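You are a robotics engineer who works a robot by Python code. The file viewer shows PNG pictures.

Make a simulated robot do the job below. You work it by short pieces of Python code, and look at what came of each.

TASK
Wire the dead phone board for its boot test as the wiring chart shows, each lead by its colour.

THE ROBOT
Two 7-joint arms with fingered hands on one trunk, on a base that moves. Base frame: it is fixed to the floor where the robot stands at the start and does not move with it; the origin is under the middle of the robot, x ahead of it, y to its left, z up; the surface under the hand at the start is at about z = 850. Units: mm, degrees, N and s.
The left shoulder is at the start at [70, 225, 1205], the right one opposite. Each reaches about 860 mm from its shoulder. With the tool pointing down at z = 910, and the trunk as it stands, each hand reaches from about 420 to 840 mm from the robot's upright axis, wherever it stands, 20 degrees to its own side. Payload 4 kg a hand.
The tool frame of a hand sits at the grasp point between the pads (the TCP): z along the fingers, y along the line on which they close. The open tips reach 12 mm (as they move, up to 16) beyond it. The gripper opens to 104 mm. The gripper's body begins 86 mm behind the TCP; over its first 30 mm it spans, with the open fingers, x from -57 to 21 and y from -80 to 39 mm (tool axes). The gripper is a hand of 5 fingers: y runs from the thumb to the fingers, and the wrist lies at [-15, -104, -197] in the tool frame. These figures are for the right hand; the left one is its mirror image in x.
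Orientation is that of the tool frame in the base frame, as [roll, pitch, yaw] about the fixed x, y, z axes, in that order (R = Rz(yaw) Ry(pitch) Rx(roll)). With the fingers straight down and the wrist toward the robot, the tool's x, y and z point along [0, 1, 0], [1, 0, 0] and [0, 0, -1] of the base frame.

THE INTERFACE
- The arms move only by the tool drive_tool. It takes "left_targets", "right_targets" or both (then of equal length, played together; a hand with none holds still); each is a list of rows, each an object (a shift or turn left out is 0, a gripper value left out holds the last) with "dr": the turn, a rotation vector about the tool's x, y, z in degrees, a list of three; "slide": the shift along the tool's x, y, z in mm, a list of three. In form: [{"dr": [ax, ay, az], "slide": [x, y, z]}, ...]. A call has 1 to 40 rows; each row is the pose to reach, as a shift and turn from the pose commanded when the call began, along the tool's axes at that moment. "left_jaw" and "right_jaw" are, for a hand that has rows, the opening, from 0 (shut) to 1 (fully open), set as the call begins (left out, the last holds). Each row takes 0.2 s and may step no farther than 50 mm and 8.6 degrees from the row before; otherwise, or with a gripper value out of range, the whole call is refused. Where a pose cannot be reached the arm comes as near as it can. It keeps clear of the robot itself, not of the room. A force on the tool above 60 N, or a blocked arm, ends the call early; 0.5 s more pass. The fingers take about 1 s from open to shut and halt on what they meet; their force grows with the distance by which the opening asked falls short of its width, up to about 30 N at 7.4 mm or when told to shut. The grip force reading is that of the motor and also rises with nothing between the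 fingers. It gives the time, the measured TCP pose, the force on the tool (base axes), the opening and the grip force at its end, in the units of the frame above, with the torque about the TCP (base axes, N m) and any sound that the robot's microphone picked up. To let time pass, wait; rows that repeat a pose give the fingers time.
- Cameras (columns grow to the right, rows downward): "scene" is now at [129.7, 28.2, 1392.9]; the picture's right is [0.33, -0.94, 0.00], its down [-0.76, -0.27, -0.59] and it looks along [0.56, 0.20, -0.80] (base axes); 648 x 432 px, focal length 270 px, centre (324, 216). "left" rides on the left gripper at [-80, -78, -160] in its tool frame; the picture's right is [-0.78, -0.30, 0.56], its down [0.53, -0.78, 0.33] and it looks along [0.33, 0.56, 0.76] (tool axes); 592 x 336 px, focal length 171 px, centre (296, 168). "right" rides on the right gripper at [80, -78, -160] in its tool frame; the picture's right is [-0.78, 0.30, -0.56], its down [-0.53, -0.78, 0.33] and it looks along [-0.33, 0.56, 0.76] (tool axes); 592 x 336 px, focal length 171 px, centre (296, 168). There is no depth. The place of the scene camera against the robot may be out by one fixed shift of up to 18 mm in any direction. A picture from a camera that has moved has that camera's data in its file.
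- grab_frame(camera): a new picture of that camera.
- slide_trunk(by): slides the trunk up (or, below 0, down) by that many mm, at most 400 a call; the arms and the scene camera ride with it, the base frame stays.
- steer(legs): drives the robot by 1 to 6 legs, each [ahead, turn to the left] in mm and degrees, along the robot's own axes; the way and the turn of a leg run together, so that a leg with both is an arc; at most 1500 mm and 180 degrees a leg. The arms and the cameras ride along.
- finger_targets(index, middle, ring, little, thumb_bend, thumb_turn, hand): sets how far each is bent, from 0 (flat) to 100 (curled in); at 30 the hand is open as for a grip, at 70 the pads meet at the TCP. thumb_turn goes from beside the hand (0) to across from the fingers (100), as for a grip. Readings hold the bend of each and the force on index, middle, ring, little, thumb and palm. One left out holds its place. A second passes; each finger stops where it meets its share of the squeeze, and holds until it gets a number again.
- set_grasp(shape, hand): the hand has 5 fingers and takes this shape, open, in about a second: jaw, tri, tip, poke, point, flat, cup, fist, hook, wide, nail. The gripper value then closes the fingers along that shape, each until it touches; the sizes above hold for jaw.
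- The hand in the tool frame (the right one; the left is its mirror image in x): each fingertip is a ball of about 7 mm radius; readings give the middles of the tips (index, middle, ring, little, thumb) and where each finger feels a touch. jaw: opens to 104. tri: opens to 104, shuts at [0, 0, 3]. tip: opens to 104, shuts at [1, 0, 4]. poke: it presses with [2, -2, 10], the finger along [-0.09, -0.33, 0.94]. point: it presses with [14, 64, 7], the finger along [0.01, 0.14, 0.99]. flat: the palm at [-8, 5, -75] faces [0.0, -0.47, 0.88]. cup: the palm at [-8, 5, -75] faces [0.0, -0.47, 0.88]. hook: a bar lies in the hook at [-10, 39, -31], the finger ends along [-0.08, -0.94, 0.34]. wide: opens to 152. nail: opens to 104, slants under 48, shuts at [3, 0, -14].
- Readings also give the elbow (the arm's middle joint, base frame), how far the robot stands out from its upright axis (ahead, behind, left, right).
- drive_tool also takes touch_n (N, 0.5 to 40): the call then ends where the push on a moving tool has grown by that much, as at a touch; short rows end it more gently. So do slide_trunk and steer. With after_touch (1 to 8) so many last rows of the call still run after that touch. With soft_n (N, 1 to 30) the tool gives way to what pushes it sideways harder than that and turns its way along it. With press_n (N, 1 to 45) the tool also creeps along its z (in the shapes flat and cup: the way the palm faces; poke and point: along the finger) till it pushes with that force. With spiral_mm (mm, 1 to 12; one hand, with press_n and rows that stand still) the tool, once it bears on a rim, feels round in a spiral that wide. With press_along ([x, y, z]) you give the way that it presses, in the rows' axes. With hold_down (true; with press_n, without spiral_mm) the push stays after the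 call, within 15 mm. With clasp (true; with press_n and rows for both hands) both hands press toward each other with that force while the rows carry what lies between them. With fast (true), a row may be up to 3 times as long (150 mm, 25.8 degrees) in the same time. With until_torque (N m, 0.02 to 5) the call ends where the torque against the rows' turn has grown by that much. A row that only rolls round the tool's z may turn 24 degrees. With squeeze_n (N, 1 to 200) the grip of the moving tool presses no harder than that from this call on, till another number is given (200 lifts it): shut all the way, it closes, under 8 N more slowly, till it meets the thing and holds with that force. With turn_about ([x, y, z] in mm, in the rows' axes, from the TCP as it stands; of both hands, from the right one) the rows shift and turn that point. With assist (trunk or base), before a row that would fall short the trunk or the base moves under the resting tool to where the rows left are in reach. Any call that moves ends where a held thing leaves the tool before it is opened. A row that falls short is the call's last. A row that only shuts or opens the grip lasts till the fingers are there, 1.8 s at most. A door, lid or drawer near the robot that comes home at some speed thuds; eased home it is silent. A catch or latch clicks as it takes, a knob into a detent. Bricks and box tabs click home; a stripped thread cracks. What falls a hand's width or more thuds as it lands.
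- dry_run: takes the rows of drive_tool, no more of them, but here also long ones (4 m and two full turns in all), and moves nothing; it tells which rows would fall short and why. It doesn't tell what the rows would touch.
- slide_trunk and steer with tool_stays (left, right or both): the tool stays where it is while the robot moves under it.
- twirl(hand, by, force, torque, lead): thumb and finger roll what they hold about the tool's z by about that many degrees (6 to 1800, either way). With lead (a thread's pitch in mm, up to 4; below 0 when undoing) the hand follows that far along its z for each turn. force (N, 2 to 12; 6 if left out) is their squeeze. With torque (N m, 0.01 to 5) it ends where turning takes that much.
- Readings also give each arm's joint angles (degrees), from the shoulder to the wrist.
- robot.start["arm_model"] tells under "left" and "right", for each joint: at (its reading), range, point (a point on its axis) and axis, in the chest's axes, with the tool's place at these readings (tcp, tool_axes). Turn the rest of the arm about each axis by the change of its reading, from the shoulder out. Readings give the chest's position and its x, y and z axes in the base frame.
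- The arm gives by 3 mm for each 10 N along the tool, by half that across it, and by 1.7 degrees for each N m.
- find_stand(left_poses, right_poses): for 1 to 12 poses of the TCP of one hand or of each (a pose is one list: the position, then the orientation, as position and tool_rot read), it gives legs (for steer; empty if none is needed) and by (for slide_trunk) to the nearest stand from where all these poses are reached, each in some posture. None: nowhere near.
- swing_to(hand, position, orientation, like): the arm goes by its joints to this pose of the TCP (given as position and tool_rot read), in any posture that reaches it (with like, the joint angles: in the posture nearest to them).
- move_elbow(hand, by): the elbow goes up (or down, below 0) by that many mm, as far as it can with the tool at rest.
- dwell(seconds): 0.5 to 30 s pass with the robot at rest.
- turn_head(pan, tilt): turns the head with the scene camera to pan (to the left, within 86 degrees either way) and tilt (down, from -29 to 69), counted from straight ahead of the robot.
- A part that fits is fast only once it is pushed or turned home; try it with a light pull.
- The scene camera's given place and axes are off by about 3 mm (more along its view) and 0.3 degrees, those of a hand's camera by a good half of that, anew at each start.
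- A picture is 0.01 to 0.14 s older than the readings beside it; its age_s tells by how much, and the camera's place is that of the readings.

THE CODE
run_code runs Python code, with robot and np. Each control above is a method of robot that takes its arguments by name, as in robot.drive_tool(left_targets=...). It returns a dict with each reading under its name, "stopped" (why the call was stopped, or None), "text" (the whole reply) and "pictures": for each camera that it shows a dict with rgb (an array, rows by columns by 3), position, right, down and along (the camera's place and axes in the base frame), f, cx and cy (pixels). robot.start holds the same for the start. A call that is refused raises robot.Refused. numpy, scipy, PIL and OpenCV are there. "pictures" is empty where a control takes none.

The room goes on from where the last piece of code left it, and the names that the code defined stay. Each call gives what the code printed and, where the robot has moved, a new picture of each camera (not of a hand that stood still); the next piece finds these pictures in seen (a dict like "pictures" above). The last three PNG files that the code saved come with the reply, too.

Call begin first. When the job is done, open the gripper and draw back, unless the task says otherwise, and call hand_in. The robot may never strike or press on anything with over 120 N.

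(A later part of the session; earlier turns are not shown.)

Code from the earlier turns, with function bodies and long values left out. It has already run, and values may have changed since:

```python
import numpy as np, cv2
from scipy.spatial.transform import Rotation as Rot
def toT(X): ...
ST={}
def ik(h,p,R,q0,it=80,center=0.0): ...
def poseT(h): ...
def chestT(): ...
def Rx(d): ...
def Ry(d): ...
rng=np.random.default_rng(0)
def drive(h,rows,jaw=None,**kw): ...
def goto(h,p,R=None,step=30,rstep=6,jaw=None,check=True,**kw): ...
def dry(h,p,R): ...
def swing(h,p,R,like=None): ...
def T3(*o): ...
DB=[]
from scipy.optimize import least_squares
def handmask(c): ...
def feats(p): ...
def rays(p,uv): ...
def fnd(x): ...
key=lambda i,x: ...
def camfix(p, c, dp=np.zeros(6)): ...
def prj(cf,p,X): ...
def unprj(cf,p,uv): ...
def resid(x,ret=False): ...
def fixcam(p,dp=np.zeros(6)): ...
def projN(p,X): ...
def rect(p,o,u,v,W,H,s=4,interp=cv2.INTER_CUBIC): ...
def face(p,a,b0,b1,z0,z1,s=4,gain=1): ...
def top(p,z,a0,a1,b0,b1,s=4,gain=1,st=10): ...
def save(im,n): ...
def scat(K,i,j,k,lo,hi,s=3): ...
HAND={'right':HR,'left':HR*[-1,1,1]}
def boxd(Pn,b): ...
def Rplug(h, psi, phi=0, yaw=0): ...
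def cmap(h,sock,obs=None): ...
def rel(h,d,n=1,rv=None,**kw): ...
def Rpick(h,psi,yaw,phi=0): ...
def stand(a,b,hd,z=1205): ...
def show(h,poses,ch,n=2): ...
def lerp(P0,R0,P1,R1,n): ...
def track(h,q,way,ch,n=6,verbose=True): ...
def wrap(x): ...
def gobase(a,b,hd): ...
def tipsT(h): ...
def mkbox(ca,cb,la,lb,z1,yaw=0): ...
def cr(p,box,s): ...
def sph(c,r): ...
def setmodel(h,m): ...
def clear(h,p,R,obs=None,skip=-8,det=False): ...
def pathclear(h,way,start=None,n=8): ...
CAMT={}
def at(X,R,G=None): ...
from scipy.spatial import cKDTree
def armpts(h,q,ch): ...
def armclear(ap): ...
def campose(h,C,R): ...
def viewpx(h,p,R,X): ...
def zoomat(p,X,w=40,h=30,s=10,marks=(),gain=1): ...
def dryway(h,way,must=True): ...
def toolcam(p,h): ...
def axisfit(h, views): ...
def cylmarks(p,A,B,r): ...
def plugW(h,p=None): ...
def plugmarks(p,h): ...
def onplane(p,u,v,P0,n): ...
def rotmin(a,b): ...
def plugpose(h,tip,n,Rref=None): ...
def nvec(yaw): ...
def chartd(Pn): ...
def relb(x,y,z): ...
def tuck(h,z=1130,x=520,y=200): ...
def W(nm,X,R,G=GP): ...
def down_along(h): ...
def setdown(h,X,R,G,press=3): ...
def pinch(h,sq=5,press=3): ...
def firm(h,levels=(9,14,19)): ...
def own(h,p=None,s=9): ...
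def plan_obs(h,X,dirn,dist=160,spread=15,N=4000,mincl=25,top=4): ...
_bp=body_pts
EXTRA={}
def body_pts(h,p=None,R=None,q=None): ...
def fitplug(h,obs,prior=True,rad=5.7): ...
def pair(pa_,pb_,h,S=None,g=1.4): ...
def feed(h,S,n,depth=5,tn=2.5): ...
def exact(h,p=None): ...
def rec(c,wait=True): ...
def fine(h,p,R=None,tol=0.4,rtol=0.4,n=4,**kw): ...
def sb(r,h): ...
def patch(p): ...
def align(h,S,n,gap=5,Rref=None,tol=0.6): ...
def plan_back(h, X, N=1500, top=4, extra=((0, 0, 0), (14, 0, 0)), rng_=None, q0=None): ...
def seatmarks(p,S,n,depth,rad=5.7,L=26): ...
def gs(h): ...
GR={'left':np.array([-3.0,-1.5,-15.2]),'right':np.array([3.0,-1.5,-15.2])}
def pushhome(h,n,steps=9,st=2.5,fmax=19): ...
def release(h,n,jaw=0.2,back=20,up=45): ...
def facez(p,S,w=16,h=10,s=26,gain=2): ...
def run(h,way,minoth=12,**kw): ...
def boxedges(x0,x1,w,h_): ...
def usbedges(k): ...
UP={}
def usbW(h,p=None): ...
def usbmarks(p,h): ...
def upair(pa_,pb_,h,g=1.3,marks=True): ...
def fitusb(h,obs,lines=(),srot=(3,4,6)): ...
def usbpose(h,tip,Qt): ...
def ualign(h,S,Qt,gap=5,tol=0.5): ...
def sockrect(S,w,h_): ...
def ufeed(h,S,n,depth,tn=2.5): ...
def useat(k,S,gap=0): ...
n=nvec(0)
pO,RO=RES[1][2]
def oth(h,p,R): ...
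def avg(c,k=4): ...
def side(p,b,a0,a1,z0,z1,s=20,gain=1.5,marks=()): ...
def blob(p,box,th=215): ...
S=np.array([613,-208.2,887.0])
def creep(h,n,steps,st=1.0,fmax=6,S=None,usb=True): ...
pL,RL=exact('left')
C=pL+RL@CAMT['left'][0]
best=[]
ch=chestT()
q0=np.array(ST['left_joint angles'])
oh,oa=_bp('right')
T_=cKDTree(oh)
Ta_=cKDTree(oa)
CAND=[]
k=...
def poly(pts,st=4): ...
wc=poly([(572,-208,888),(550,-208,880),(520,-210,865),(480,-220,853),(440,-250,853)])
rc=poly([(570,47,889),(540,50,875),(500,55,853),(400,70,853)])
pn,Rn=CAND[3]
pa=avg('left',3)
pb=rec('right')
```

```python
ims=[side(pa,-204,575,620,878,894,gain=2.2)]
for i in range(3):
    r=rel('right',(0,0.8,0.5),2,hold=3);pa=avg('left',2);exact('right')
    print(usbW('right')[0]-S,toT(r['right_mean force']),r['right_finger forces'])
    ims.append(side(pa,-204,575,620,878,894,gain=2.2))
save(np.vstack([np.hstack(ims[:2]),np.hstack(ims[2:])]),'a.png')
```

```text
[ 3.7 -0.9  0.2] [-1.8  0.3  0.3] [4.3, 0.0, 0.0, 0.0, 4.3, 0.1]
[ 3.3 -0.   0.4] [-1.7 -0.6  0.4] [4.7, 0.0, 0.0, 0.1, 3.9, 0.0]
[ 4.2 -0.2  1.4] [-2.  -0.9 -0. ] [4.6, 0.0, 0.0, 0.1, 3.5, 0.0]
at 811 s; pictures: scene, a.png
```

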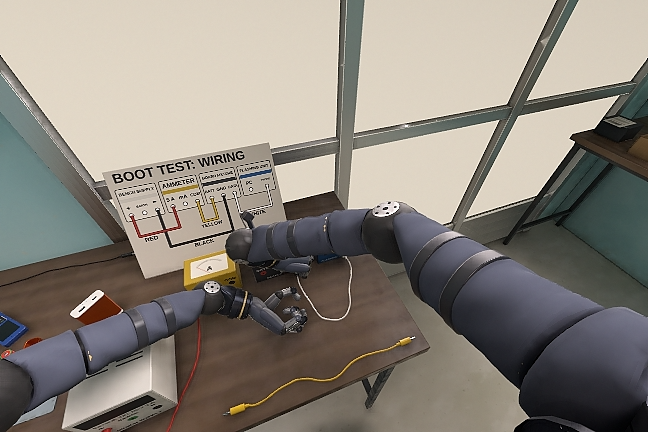

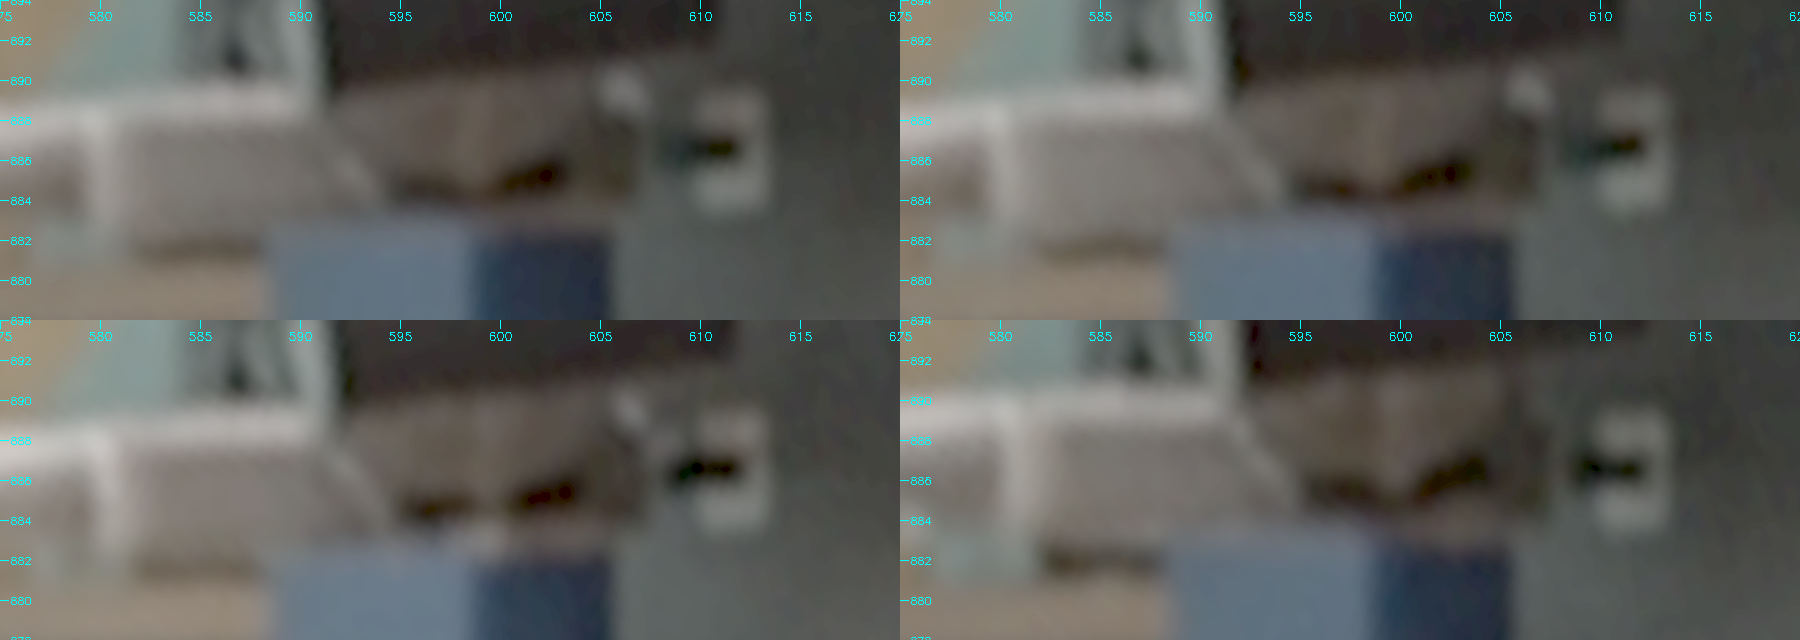

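```python
r=rel('right',(-0.3,-0.5,0.6),2,hold=3)
ims=[side(avg('left',2),-204,575,620,878,894,gain=2.2)]
ok=firm('right',(9,14));print(ok,toT(ST['right_wrist_force']))
ims.append(side(avg('left',2),-204,575,620,878,894,gain=2.2))
if ok:
    creep('right',n,4,1.3,9,S)
    ims.append(side(avg('left',2),-204,575,620,878,894,gain=2.2))
save(np.vstack(ims),'a.png');save(own('right'),'b.png')
```

```text
sq 9 None 9.2
  tips [3.3, 9.4, -12.6] [3.0, -14.2, -14.7] touch [[1.2, 3.7, -8.6], [1.2, -7.9, -10.9]] ff [7.8, 0.0, 0.1, 0.1, 7.4, 0.0] gap 6.7
sq 14 None 13.5
  tips [3.3, 9.4, -12.6] [3.0, -14.2, -14.7] touch [[2.1, 3.8, -7.8], [0.5, -7.8, -8.9]] ff [11.8, 0.0, 0.0, 0.0, 11.3, 0.0] gap 6.2
True [-1.2 -0.8  0.5]
0 tip-S [4.  0.8 1.7] F [-2.8 -0.4  0.3] ff [11.8, 0.1, 0.1, 0.0, 11.1, 0.1] [[1.0, 4.1, -8.1], [-0.4, -8.2, -8.5]]  
1 tip-S [-0.3 -3.4  1.3] F [-7.1 -2.2 -0.1] ff [23.3, 0.0, 0.0, 0.1, 13.7, 0.1] [[10.2, 2.9, -7.8], [6.4, -8.7, -7.1]] stopped in row 5 (right hand):
at 821 s; pictures: scene, a.png, b.png
```

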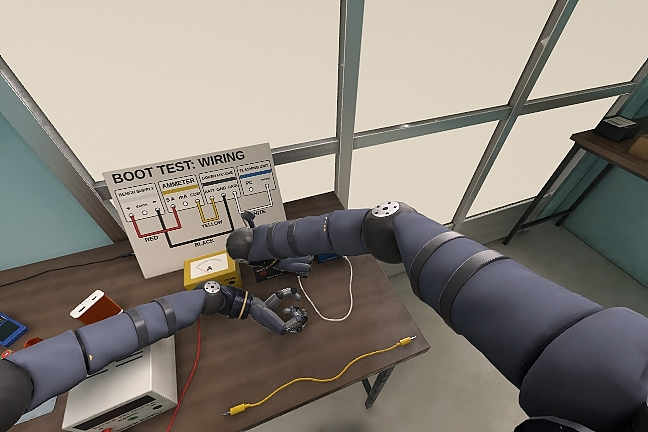

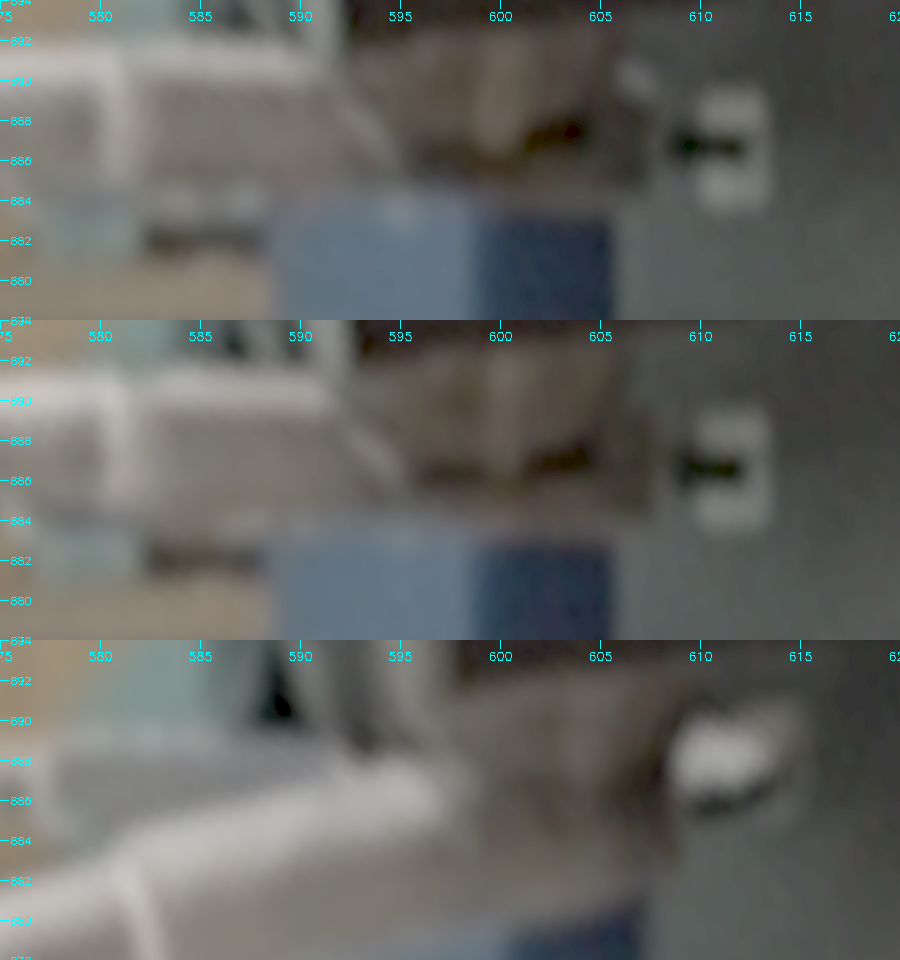

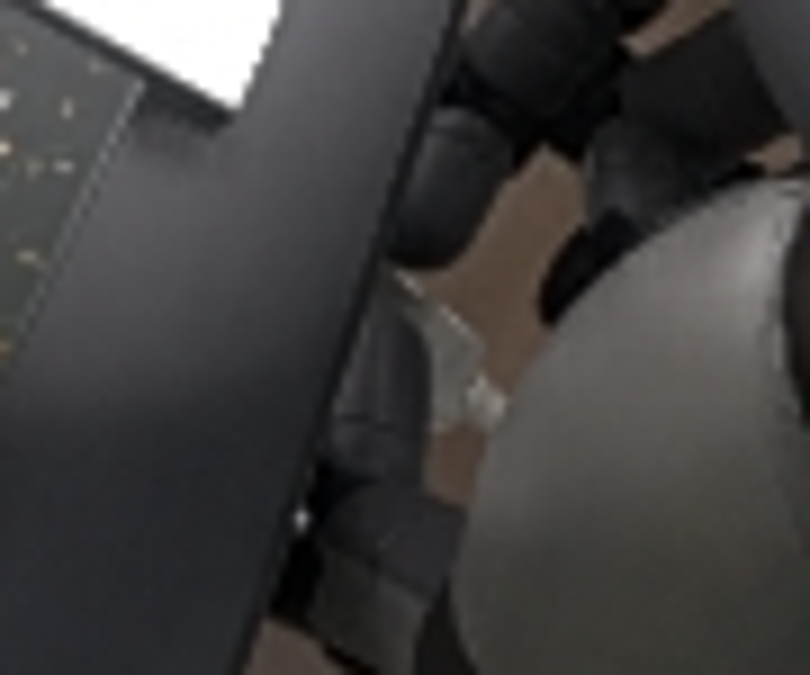

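```python
gs('right');print(toT(ST['right_wrist_force']))
r=rel('right',-n*3,2,hold=2,jaw=0,squeeze_n=7);gs('right');print(toT(r['right_wrist_force']),usbW('right')[0]-S)
pa=avg('left',2);gs('right')
save(side(pa,-204,565,630,870,901,gain=2.2),'a.png');save(own('right'),'b.png')
```

```text
tips [2.3, 9.3, -13.7] [4.6, -13.4, -14.9] touch [[-0.2, 3.4, -7.7], [2.1, -9.6, -6.2]] ff [6.6, 0.0, 0.0, 0.0, 7.2, 0.0] gap 5.0
[0.8 0.  0.1]
  tips [3.6, 4.9, -12.7] [1.0, -7.2, -15.7] touch - ff [0.0, 0.1, 0.0, 0.1, 0.1, 0.0] gap 0.2
[ 0.6  0.3 -0.3] [ 1.7 -3.3 -0. ]
  tips [3.5, 1.8, -14.3] [3.5, -6.8, -16.6] touch - ff [0.0, 0.0, 0.1, 0.0, 0.1, 0.0] gap 0.2
at 823 s; pictures: scene, right, a.png, b.png
```

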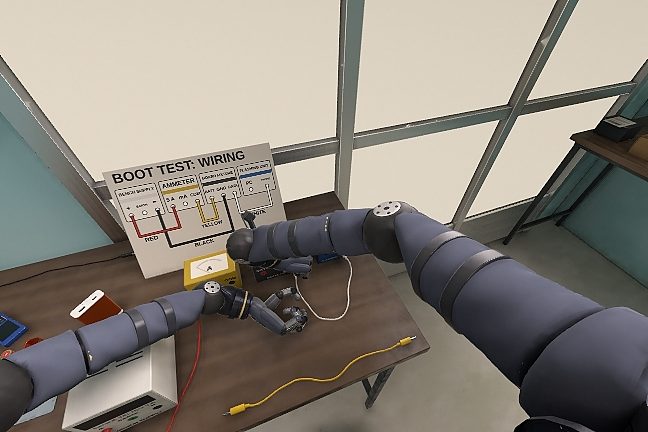

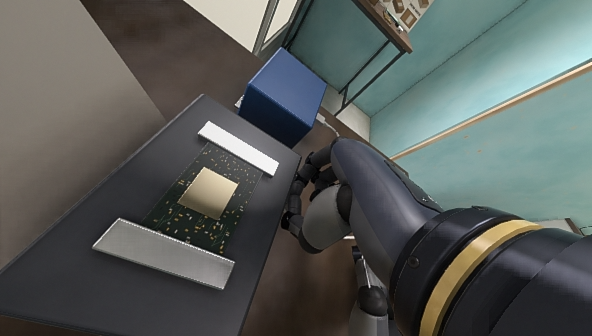

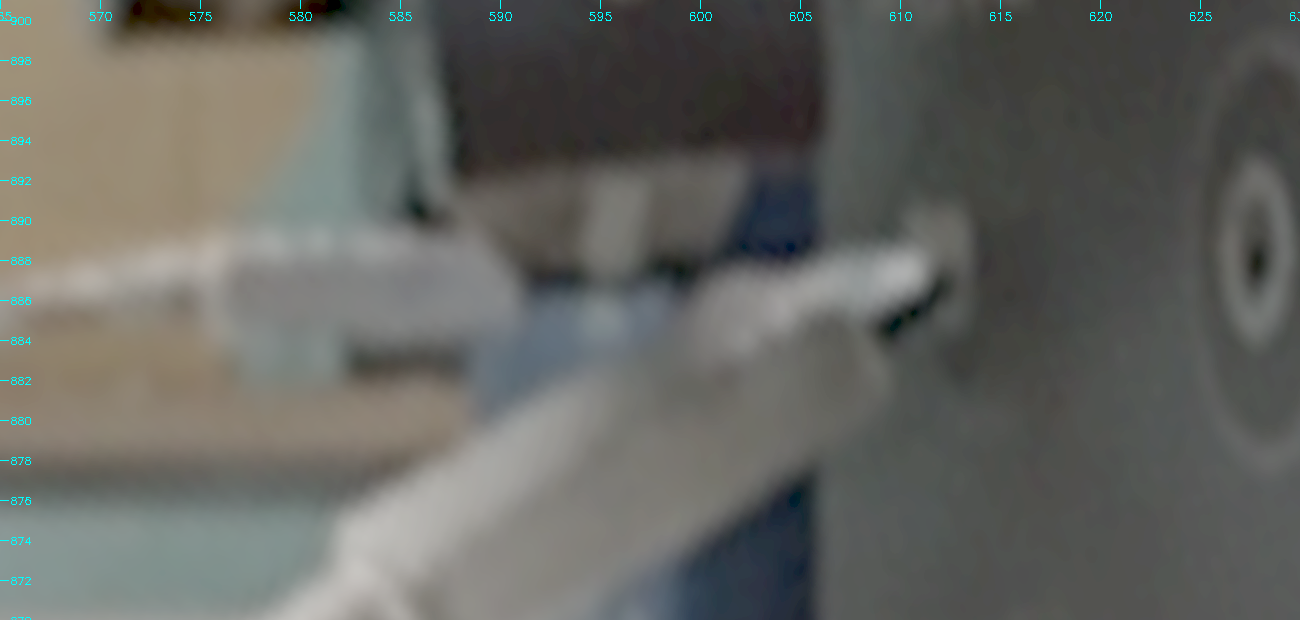

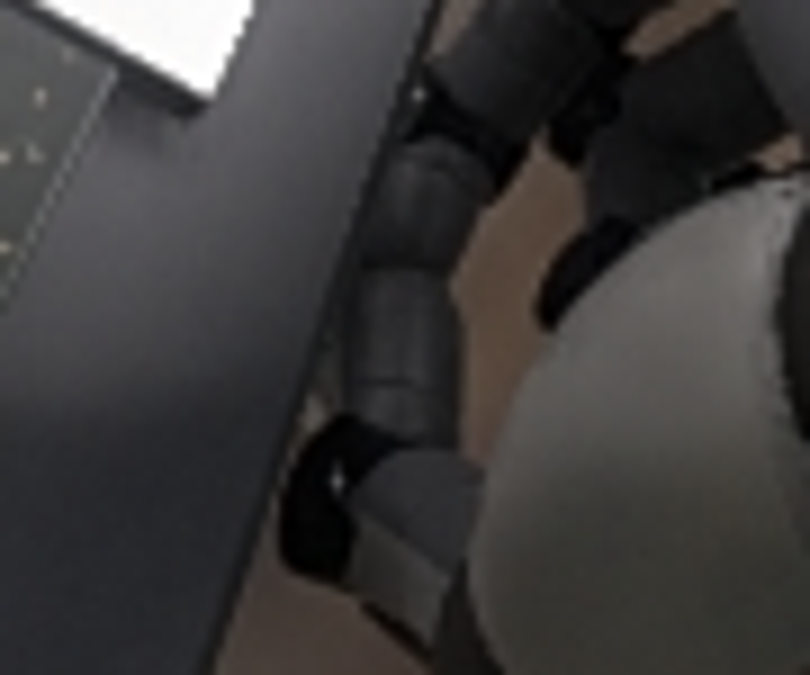

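```python
r=rel('right',(-4,0,14),3);r=rel('right',(-36,0,14),4,jaw=0.22)
pa=avg('left',2);pb=avg('right',2);ps=rec('scene',False)
save(side(pa,-200,550,630,850,901,s=15,gain=2.2),'a.png');save(zoomat(pb,(597,-203,878),45,35,10,[],1.6),'b.png');save(zoomat(pa,(597,-203,878),45,35,10,[],2),'c.png')
```

```text
zoom right origin (np.int64(199), np.int64(162)) scale 10
zoom left origin (np.int64(366), np.int64(218)) scale 10
at 828 s; pictures: scene, right, a.png, b.png, c.png
```

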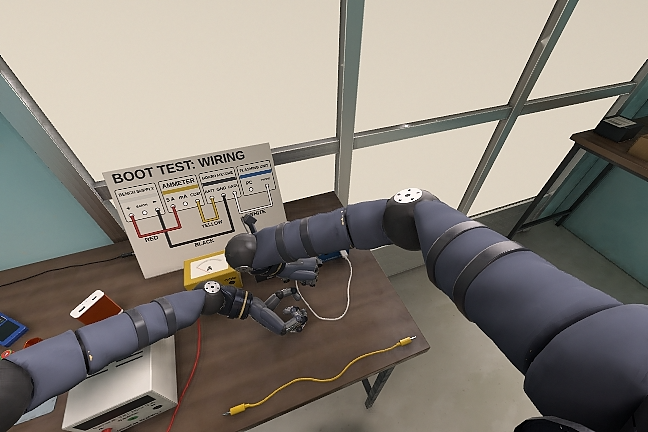

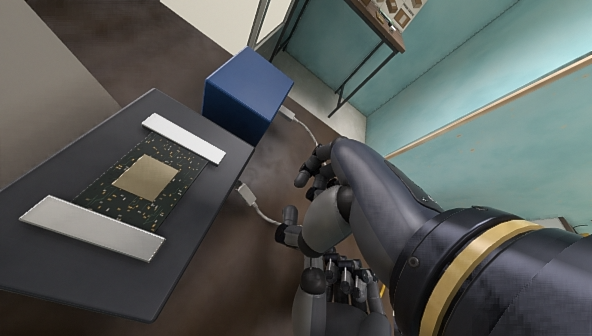

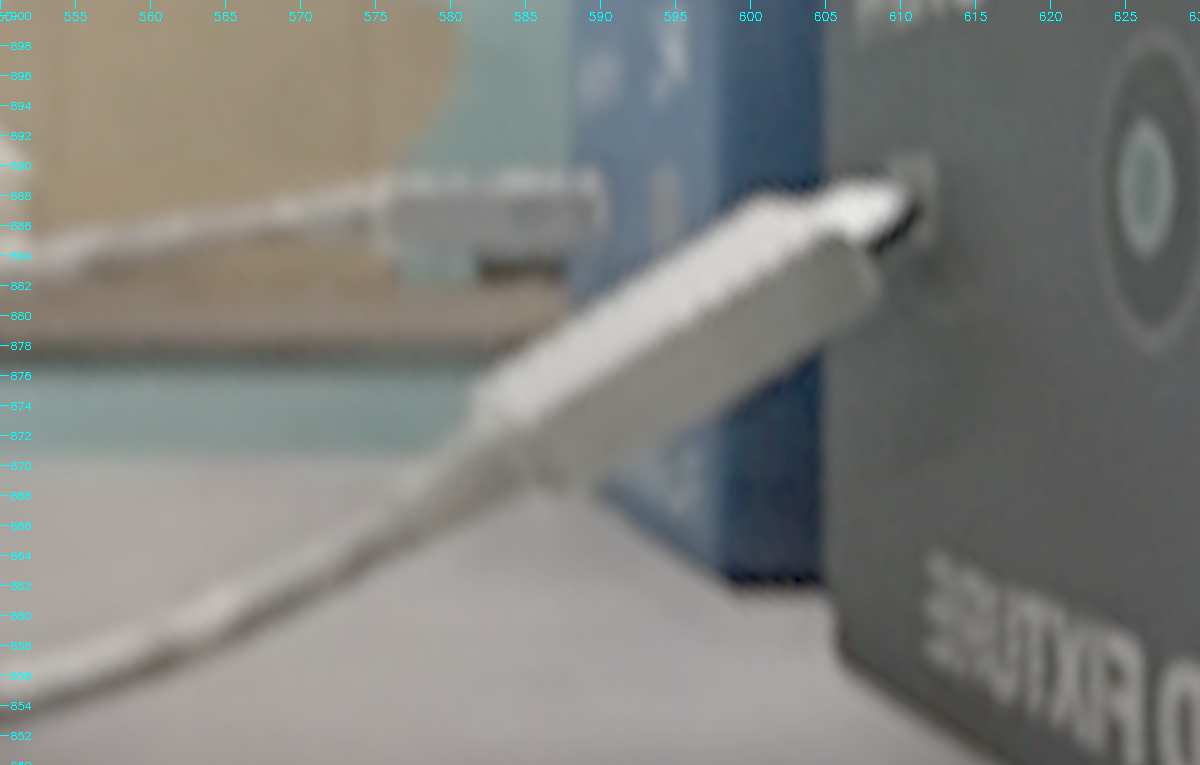

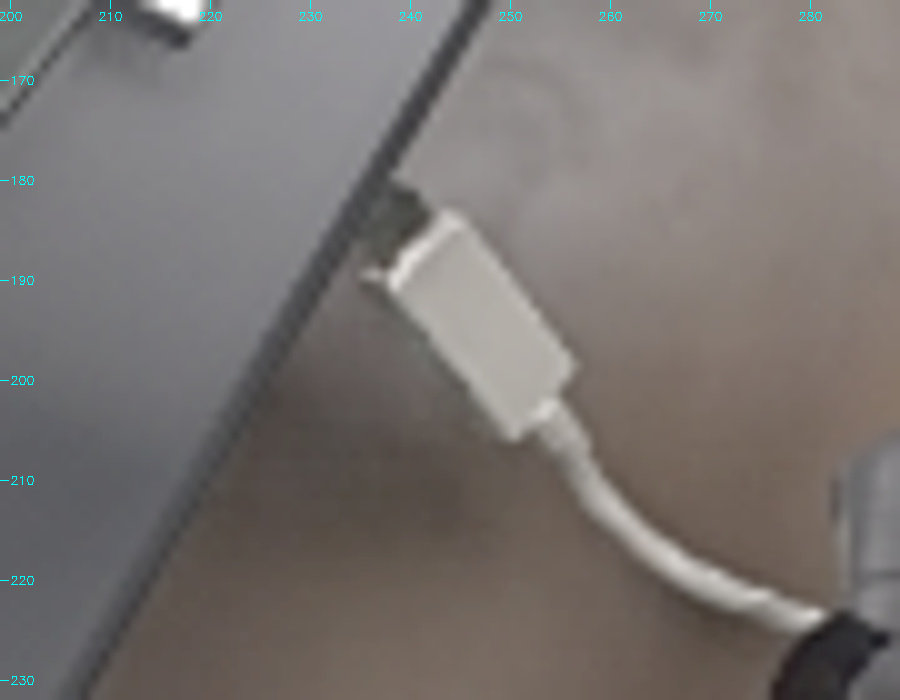

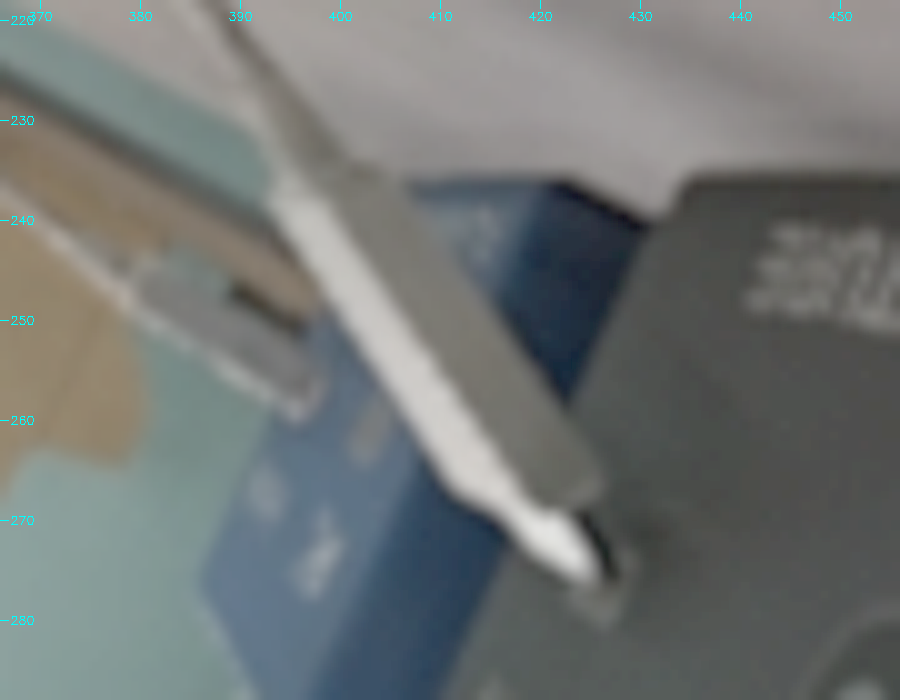

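```python
def fitworld(obs,T0,Q0):
    un=lambda x:(T0+x[:3],Q0@Rot.from_rotvec(np.radians(x[3:])).as_matrix())
    def f(x):
        T,Q=un(x);return np.concatenate([projN(p,T+Q@np.array(X,float))[0]-uv for p,X,uv in obs])
    s=least_squares(f,np.zeros(6));T,Q=un(s.x);print(T,Rot.from_matrix(Q).as_euler('xyz',degrees=True),s.fun);return T,Q
Tw,Qw=fitworld([(pb,(-7,-6,3.15),(244.8,182.8)),(pb,(-7,6,3.15),(237.8,189.8)),(pb,(-33,-6,3.15),(256.7,198.7)),(pb,(-33,6,3.15),(250.2,206.2)),
 (pa,(-7,6,3.15),(420.5,269)),(pa,(-7,6,-3.15),(426.8,265.8)),(pa,(-33,6,3.15),(398,237.5)),(pa,(-33,6,-3.15),(404.5,234.5)),(pa,(-7,-6,3.15),(411.5,267)),(pa,(-33,-6,3.15),(392.8,237.8))],S,Ry(-30))
mk=[e@Qw.T+Tw for e in usbedges('C')]
save(np.hstack([zoomat(pb,(597,-203,878),30,25,12,mk,1.6),zoomat(pa,(597,-203,878),30,25,12,mk,2)]),'a.png')
gs('right');print(ST['right_fingertips'])
for psi in (74,85,100,110):
    R=Qw@Rplug('right',80,0,0) if psi==0 else None
    # hand pitched by (psi-90) in the world, pinch axis along the plug's width
    y=Qw[:,1];Rh=Rplug('right',80,0,0);Rh=Ry(psi-80)@Rh;Rh=rotmin(Rh[:,1],-y)@Rh
    p=at(Tw-24*Qw[:,0],Rh,GR['right']);print(psi,p,Rot.from_matrix(Rh).as_euler('xyz',degrees=True),clear('right',p,Rh,skip=99,det=True),oth('right',p,Rh),Rh.T@Qw[:,0])
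```

```text
[ 612.8 -210.8  887.4] [ -7.6 -30.4 -11.4] [ 0.6  0.3 -0.   0.9  0.4 -0.5  0.3 -0.4 -0.   0.8  0.2 -0.2  0.6  0.7  0.3 -0.1  0.4 -0.6 -0.7 -0.5]
zoom right origin (np.int64(214), np.int64(172)) scale 12
zoom left origin (np.int64(381), np.int64(228)) scale 12
  tips [2.5, 18.5, -14.2] [3.1, -18.9, -15.1] touch - ff [0.0, 0.1, 0.0, 0.1, 0.1, 0.0] gap 22.5
[[2.5, 18.5, -14.2], [-8.9, -4.4, -47.0], [-25.8, -6.8, -54.5], [-35.7, -7.9, -61.9], [3.1, -18.9, -15.1]]
74 [ 593.1 -210.2  860.2] [173.1 -16.8 -13.3] {'fix': 1.5, 'tab': 12.1} -3 [ 1.  -0.  -0.2]
85 [ 590.3 -209.4  860.1] [173.4  -5.8 -14.6] {'fix': -6.8, 'tab': 12.5} 20 [ 0.9 -0.  -0.4]
100 [ 586.5 -208.3  861. ] [173.3   9.1 -16.4] {'fix': -19.7, 'tab': 12.8} 25 [ 0.8 -0.  -0.6]
110 [ 584.2 -207.5  862.2] [173.   19.  -17.6] {'fix': -26.0, 'tab': 12.8} 33 [ 0.6 -0.  -0.8]
at 828 s; pictures: a.png
```

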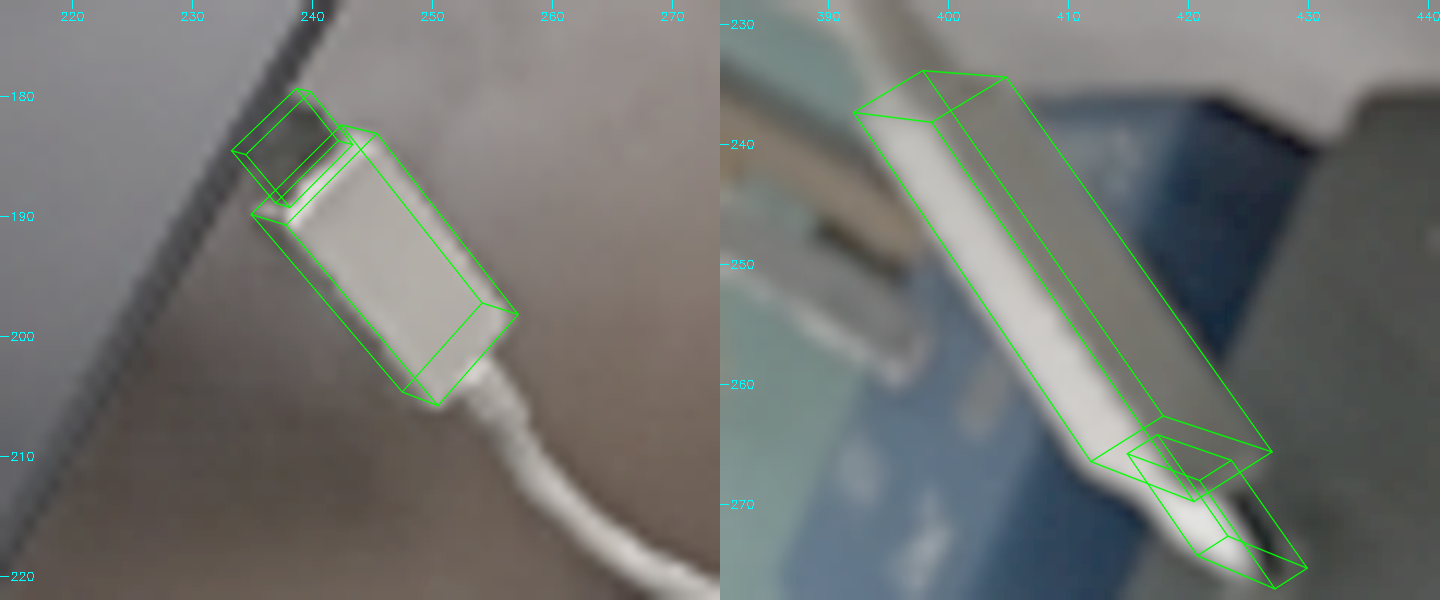

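```python
def gpose(psi,xg=25,G=None):
    Rh=Qw@Rplug('right',psi,0,0);return at(Tw-xg*Qw[:,0],Rh,GR['right'] if G is None else G),Rh
def othp(h,p,R,po,Ro,q=None):
    o='right' if h=='left' else 'left';P=HAND[h][::4]@R.T+p;Po=HAND[o][::4]@Ro.T+po
    return round(cKDTree(Po).query(P)[0].min())
q=np.array(ST['right_joint angles'])
for psi in (80,85,90,95):
    p,R=gpose(psi);print(psi,p,clear('right',p,R,skip=99,det=True),othp('right',p,R,pO,RO),othp('right',p,R,pO+[-20,10,0],RO),track('right',q,[('g',p,R)],chestT(),verbose=True)[:2])
```

```text
g [  66  -11 -126   53 -130   98   15] m 12 e 0.0 elb [ 382. -275. 1181.]
80 [ 598.2 -211.5  861.6] {'fix': 3.4, 'tab': 7.2} 1 1 (np.float64(11.832562095034424), np.float64(0.0003388007312119061))
   g [  67  -11 -124   52 -127   97   11] m 12 e 0.0 elb [ 385. -278. 1186.]
85 [ 597.  -211.2  861. ] {'fix': 3.3, 'tab': 10.9} 2 3 (np.float64(12.310726211889737), np.float64(0.0003593302725671946))
   g [  68  -10 -123   51 -124   97    6] m 13 e 0.0 elb [ 387. -279. 1189.]
90 [ 595.8 -210.9  860.5] {'fix': 3.1, 'tab': 11.2} 0 14 (np.float64(12.598326975912299), np.float64(0.00040607100594508506))
   g [  68  -10 -121   49 -121   97    1] m 13 e 0.0 elb [ 388. -279. 1191.]
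95 [ 594.6 -210.6  860.1] {'fix': 2.8, 'tab': 11.4} 10 30 (np.float64(12.652575281693856), np.float64(0.0004934809374875394))
at 828 s; pictures: none, as the robot has not moved
```

```python
pg,Rg=gpose(86,25.5)
pO2=pO+[-50,0,5];print(othp('right',pg,Rg,pO2,RO),othp('right',pg-Rg[:,2]*30,Rg,pO2,RO),clear('left',pO2,RO,skip=99,det=True),viewpx('left',pO2,RO,S))
track('left',np.array(ST['left_joint angles']),[('o',pO,RO),('o2',pO2,RO)],chestT())
qq=track('left',np.array(ST['left_joint angles']),[('o2',pO2,RO)],chestT(),verbose=False)[2];print(armclear(armpts('left',qq,chestT())))
run('left',[('o',pO+[-5,0,3],RO),('o2',pO2,RO)],step=15,rstep=4,mincl=8)
run('right',[('pre',pg-Rg[:,2]*22,Rg)],step=10,rstep=4,mincl=3)
fine('right',pg-Rg[:,2]*22,Rg,tol=0.8,rtol=0.8)
pa=avg('left',2);pb=avg('right',2)
mk=[e@Qw.T+Tw for e in usbedges('C')]
save(np.hstack([zoomat(pb,(597,-203,878),30,25,12,mk,1.6),zoomat(pa,(597,-203,878),30,25,12,mk,2)]),'a.png')
```

```text
22 13 {} [602.5 292.2]
   o [ 40  34 -75  89 -68  52 -29] m 51 e 0.0 elb [ 333.  271. 1109.]
   o2 [ 35  37 -74  99 -76  48 -22] m 45 e 0.0 elb [ 308.  290. 1101.]
17.71905342958749
goto left stop None err [-2.  -2.9 -0.8] 0.1
Traceback (most recent call last):
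  File "code139", line 6, in <module>
    run('right',[('pre',pg-Rg[:,2]*22,Rg)],step=10,rstep=4,mincl=3)
    ~~~^^^^^^^^^^^^^^^^^^^^^^^^^^^^^^^^^^^^^^^^^^^^^^^^^^^^^^^^^^^^
  File "code101", line 7, in run
    if m<minoth:raise RuntimeError('near other hand %s %.0f'%(nm,m))
                ^^^^^^^^^^^^^^^^^^^^^^^^^^^^^^^^^^^^^^^^^^^^^^^^^^^^
RuntimeError: near other hand pre 3
at 831 s; pictures: scene, left
```

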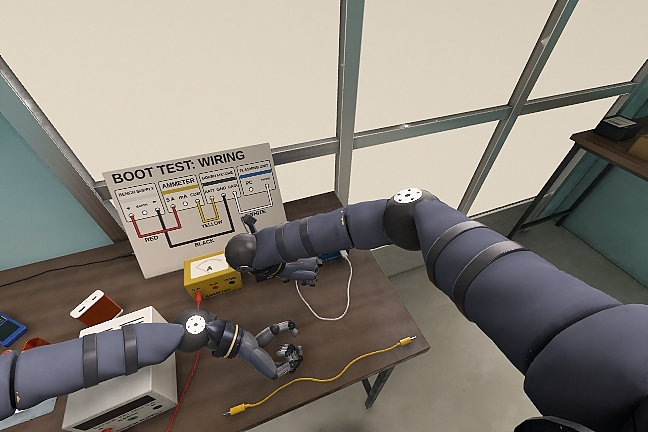

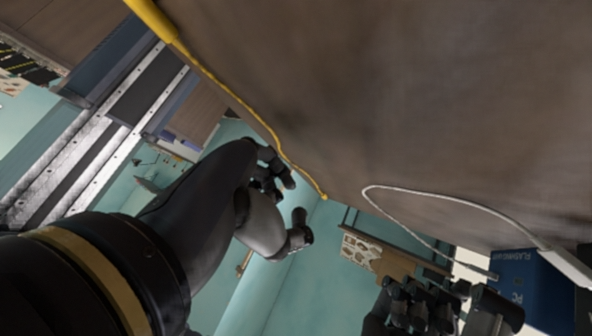

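```python
ch=chestT();qr=np.array(ST['right_joint angles']);pts_h=[];pts_a=[]
for p_,R_ in [(pg-Rg[:,2]*22,Rg),(pg,Rg),poseT('right')]:
    q_,e=ik('right',ch[1].T@(p_-ch[0]),ch[1].T@R_,qr,center=3);a_,b_=_bp('right',p_,R_,q_);pts_h.append(a_);pts_a.append(b_)
T_=cKDTree(np.vstack(pts_h));Ta_=cKDTree(np.vstack(pts_a))
pL,RL=exact('left');q0=np.array(ST['left_joint angles']);best=[];Hs=HAND['left'];HAND['left']=Hs[::8]
for i in range(3000):
    Cn=np.array([rng.uniform(400,540),rng.uniform(-60,40),rng.uniform(885,960)])
    Rn=Rot.from_rotvec(np.radians(rng.normal(size=3)*14)).as_matrix()@RL
    pn=campose('left',Cn,Rn);uv=viewpx('left',pn,Rn,S)
    if not(20<uv[0]<570 and 15<uv[1]<315):continue
    c=clear('left',pn,Rn,skip=99);P=HAND['left']@Rn.T+pn
    c2=min(T_.query(P)[0].min(),Ta_.query(P)[0].min()-55)
    if c<18 or c2<22:continue
    d=Cn-S;best.append((-d[0]/d[1]+d[2]/d[1]*0.7+d[1]/600,pn,Rn,c,c2,Cn,uv))
HAND['left']=Hs
best.sort(key=lambda x:x[0]);print(len(best));k=0;CAND=[]
for s_,pn,Rn,c,c2,Cn,uv in best[:80]:
    q,e=ik('left',ch[1].T@(pn-ch[0]),ch[1].T@Rn,q0,center=5);ap=armpts('left',q,ch);ac=armclear(ap);aa=min(T_.query(ap)[0].min()-55,Ta_.query(ap)[0].min()-110)
    if e<1 and ac>10 and aa>10:
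        print(round(s_,2),np.round(pn),np.round(Cn),round(c),round(c2),round(ac),round(aa),np.round(uv),np.round(q));CAND.append((pn,Rn));k+=1
        if k>5:break
```

```text
46
1.25 [ 402. -161.  923.] [437.  28. 924.] 38 31 16 26 [497. 289.] [ 46.  44. -94. 108. -66.  21. -11.]
1.25 [ 409. -153.  924.] [431.  38. 923.] 31 38 13 38 [469. 270.] [ 47.  45. -96. 109. -64.  15. -12.]
1.26 [ 434. -161.  903.] [423.  32. 910.] 29 31 13 29 [416. 271.] [  58.   39. -112.  107.  -48.   -1.  -15.]
1.29 [ 433. -222.  912.] [453. -31. 911.] 22 30 14 18 [500. 207.] [  50.   32. -106.  101.  -52.   -5.  -42.]
1.29 [ 384. -149.  936.] [442.  34. 950.] 31 48 16 58 [533. 193.] [ 46.  48. -97. 113. -79.  14. -24.]
1.3 [ 415. -175.  931.] [451.  14. 950.] 46 32 37 29 [491. 206.] [  67.   37. -122.  111.  -50.   -5.  -33.]
at 831 s; pictures: none, as the robot has not moved
```

```python
pn,Rn=CAND[0];pO3,RO3=pn,Rn
run('left',[('o',pn,Rn)],step=15,rstep=4,mincl=10)
run('right',[('pre',pg-Rg[:,2]*22,Rg)],step=10,rstep=4,mincl=3)
fine('right',pg-Rg[:,2]*22,Rg,tol=0.8,rtol=0.8)
pa=avg('left',2);pb=avg('right',2)
mk=[e@Qw.T+Tw for e in usbedges('C')]
save(np.hstack([zoomat(pb,(597,-203,878),30,25,12,mk,1.6),zoomat(pa,(597,-203,878),30,25,12,mk,2)]),'a.png')
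```

```text
zoom right origin (np.int64(248), np.int64(176)) scale 12
zoom left origin (np.int64(454), np.int64(246)) scale 12
at 839 s; pictures: scene, right, left, a.png
```

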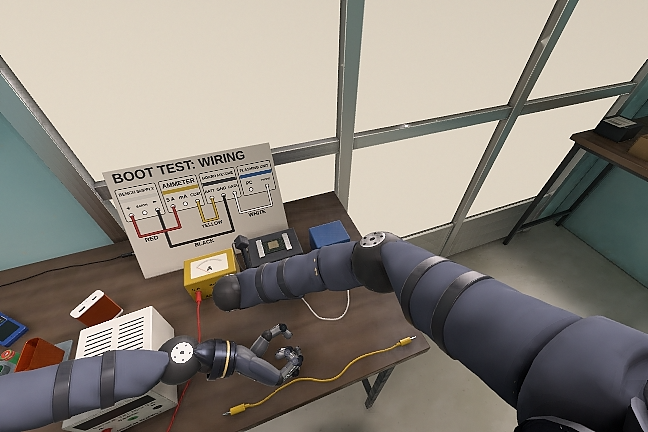

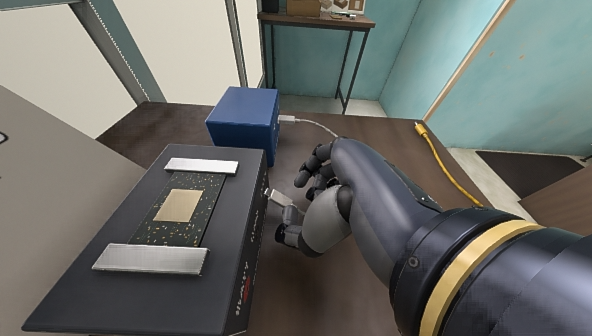

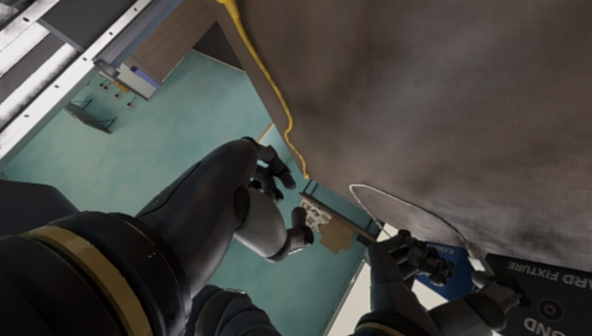

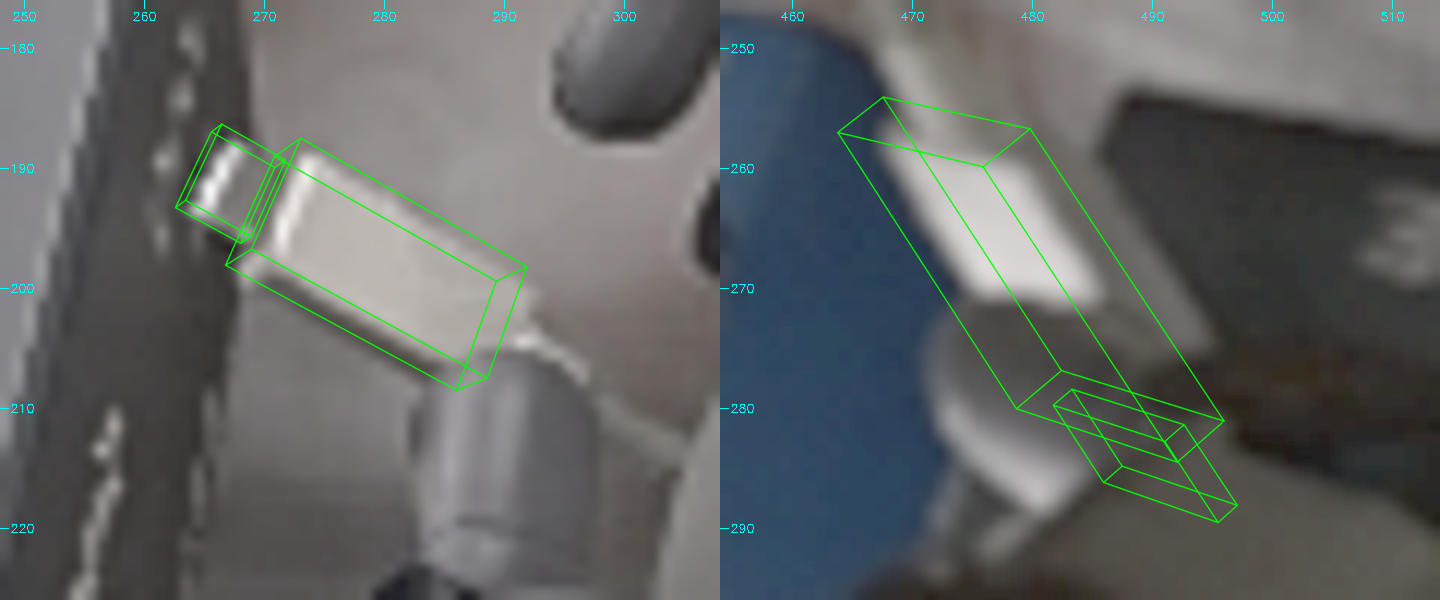

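```python
pb0,pa0=[p for p in DB if p['cam']=='right'][-3],[p for p in DB if p['cam']=='left'][-3]
Tw,Qw=fitworld([(pb0,(-7,-6,3.15),(244.8,182.8)),(pb0,(-7,6,3.15),(237.8,189.8)),(pb0,(-33,-6,3.15),(256.7,198.7)),(pb0,(-33,6,3.15),(250.2,206.2)),
 (pa0,(-7,6,3.15),(420.5,269)),(pa0,(-7,6,-3.15),(426.8,265.8)),(pa0,(-33,6,3.15),(398,237.5)),(pa0,(-33,6,-3.15),(404.5,234.5)),
 (pb,(-7,-6,3.15),(274,188.5)),(pb,(-7,6,3.15),(270.5,197)),(pb,(-33,-6,3.15),(292.8,199.5)),(pb,(-33,6,3.15),(288.5,207.3)),
 (pa,(-33,-6,3.15),(467,258.3)),(pa,(-33,6,3.15),(478.5,260.2))],Tw,Qw)
pg,Rg=gpose(86,24.5,np.array([3,-0.8,-15.6]))
print(clear('right',pg,Rg,skip=99,det=True))
fine('right',pg-Rg[:,2]*16,Rg,tol=0.8,rtol=0.8)
t,_=exact('right');r=rel('right',pg-t,8,touch_n=2,hold=2);print(r['stopped']);print(fine('right',pg,Rg,tol=0.7,rtol=0.8,n=2));gs('right')
pa=avg('left',2);pb=avg('right',2)
mk=[e@Qw.T+Tw for e in usbedges('C')]
save(np.hstack([zoomat(pb,(597,-203,878),30,25,12,mk,1.6),zoomat(pa,(597,-203,878),30,25,12,mk,2)]),'a.png')
```

```text
[ 612.6 -211.1  886.6] [ -1.6 -29.5 -15.1] [ 0.5  0.6  0.1  0.9 -0.2  0.6 -0.2  0.5 -0.2  0.6  0.3 -0.3  0.8  1.   0.7  0.1 -0.7 -0.5 -1.5 -0.3 -0.9  0.1 -0.   1.1 -2.1 -1.8 -1.6  0.1]
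{'fix': 2.1, 'tab': 11.1}
None
[-0.  -1.9  0.5]
  tips [2.5, 18.5, -14.2] [3.1, -18.9, -15.1] touch - ff [0.1, 0.1, 0.0, 0.0, 0.0, 0.0] gap 22.5
zoom right origin (np.int64(260), np.int64(174)) scale 12
zoom left origin (np.int64(454), np.int64(246)) scale 12
at 847 s; pictures: scene, right, a.png
```

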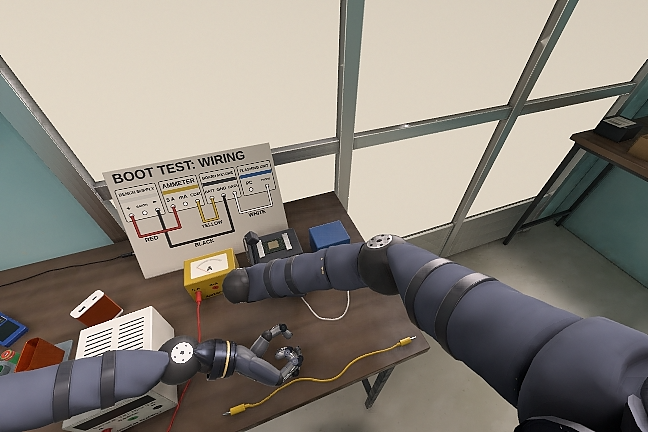

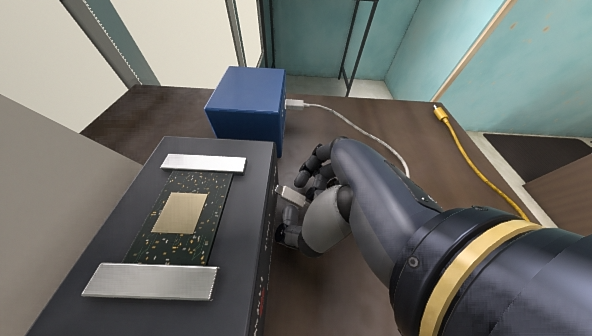

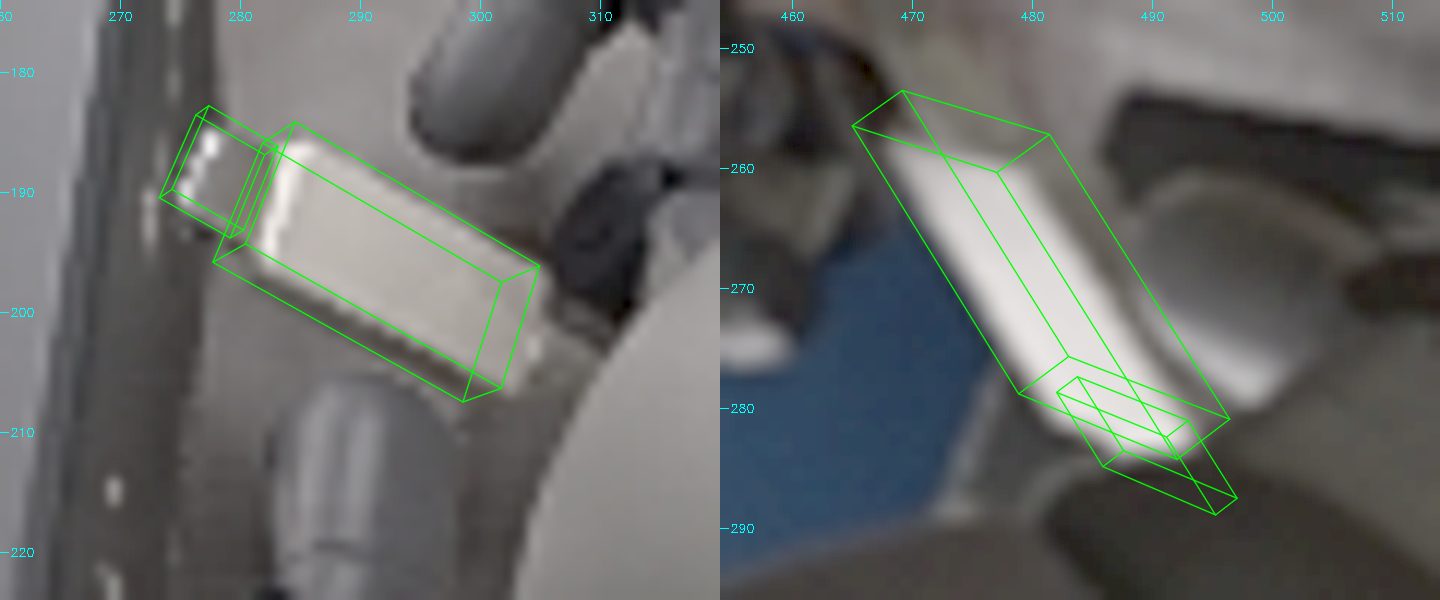

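```python
t,R=exact('right');UP['right']=(R.T@(Tw-t)+[-1,0,0],R.T@Qw,'C')
r=drive('right',[{}]*8,jaw=0,squeeze_n=5);gs('right');print(toT(r['right_wrist_force']))
pa=avg('left',2);pb=avg('right',2);gs('right')
save(upair(pa,pb,'right',g=1.7),'a.png');print(UP)
```

```text
tips [3.3, 10.0, -13.1] [3.4, -13.6, -14.3] touch [[2.5, 4.9, -14.3], [4.0, -6.8, -15.3]] ff [4.1, 0.0, 0.0, 0.0, 4.3, 0.0] gap 7.7
[-0.5  0.   0.5]
  tips [3.3, 10.0, -13.1] [3.4, -13.6, -14.3] touch [[3.1, 4.6, -14.3], [4.2, -7.5, -15.3]] ff [4.0, 0.0, 0.0, 0.1, 4.3, 0.0] gap 7.7
zoom left origin (np.int64(449), np.int64(251)) scale 12
zoom right origin (np.int64(265), np.int64(175)) scale 15
{'right': (array([ 26. ,  -2.3, -13.8]), array([[ 1. ,  0. ,  0.1],
       [ 0. , -1. , -0. ],
       [ 0.1,  0. , -1. ]]), 'C')}
at 851 s; pictures: scene, right, a.png
```

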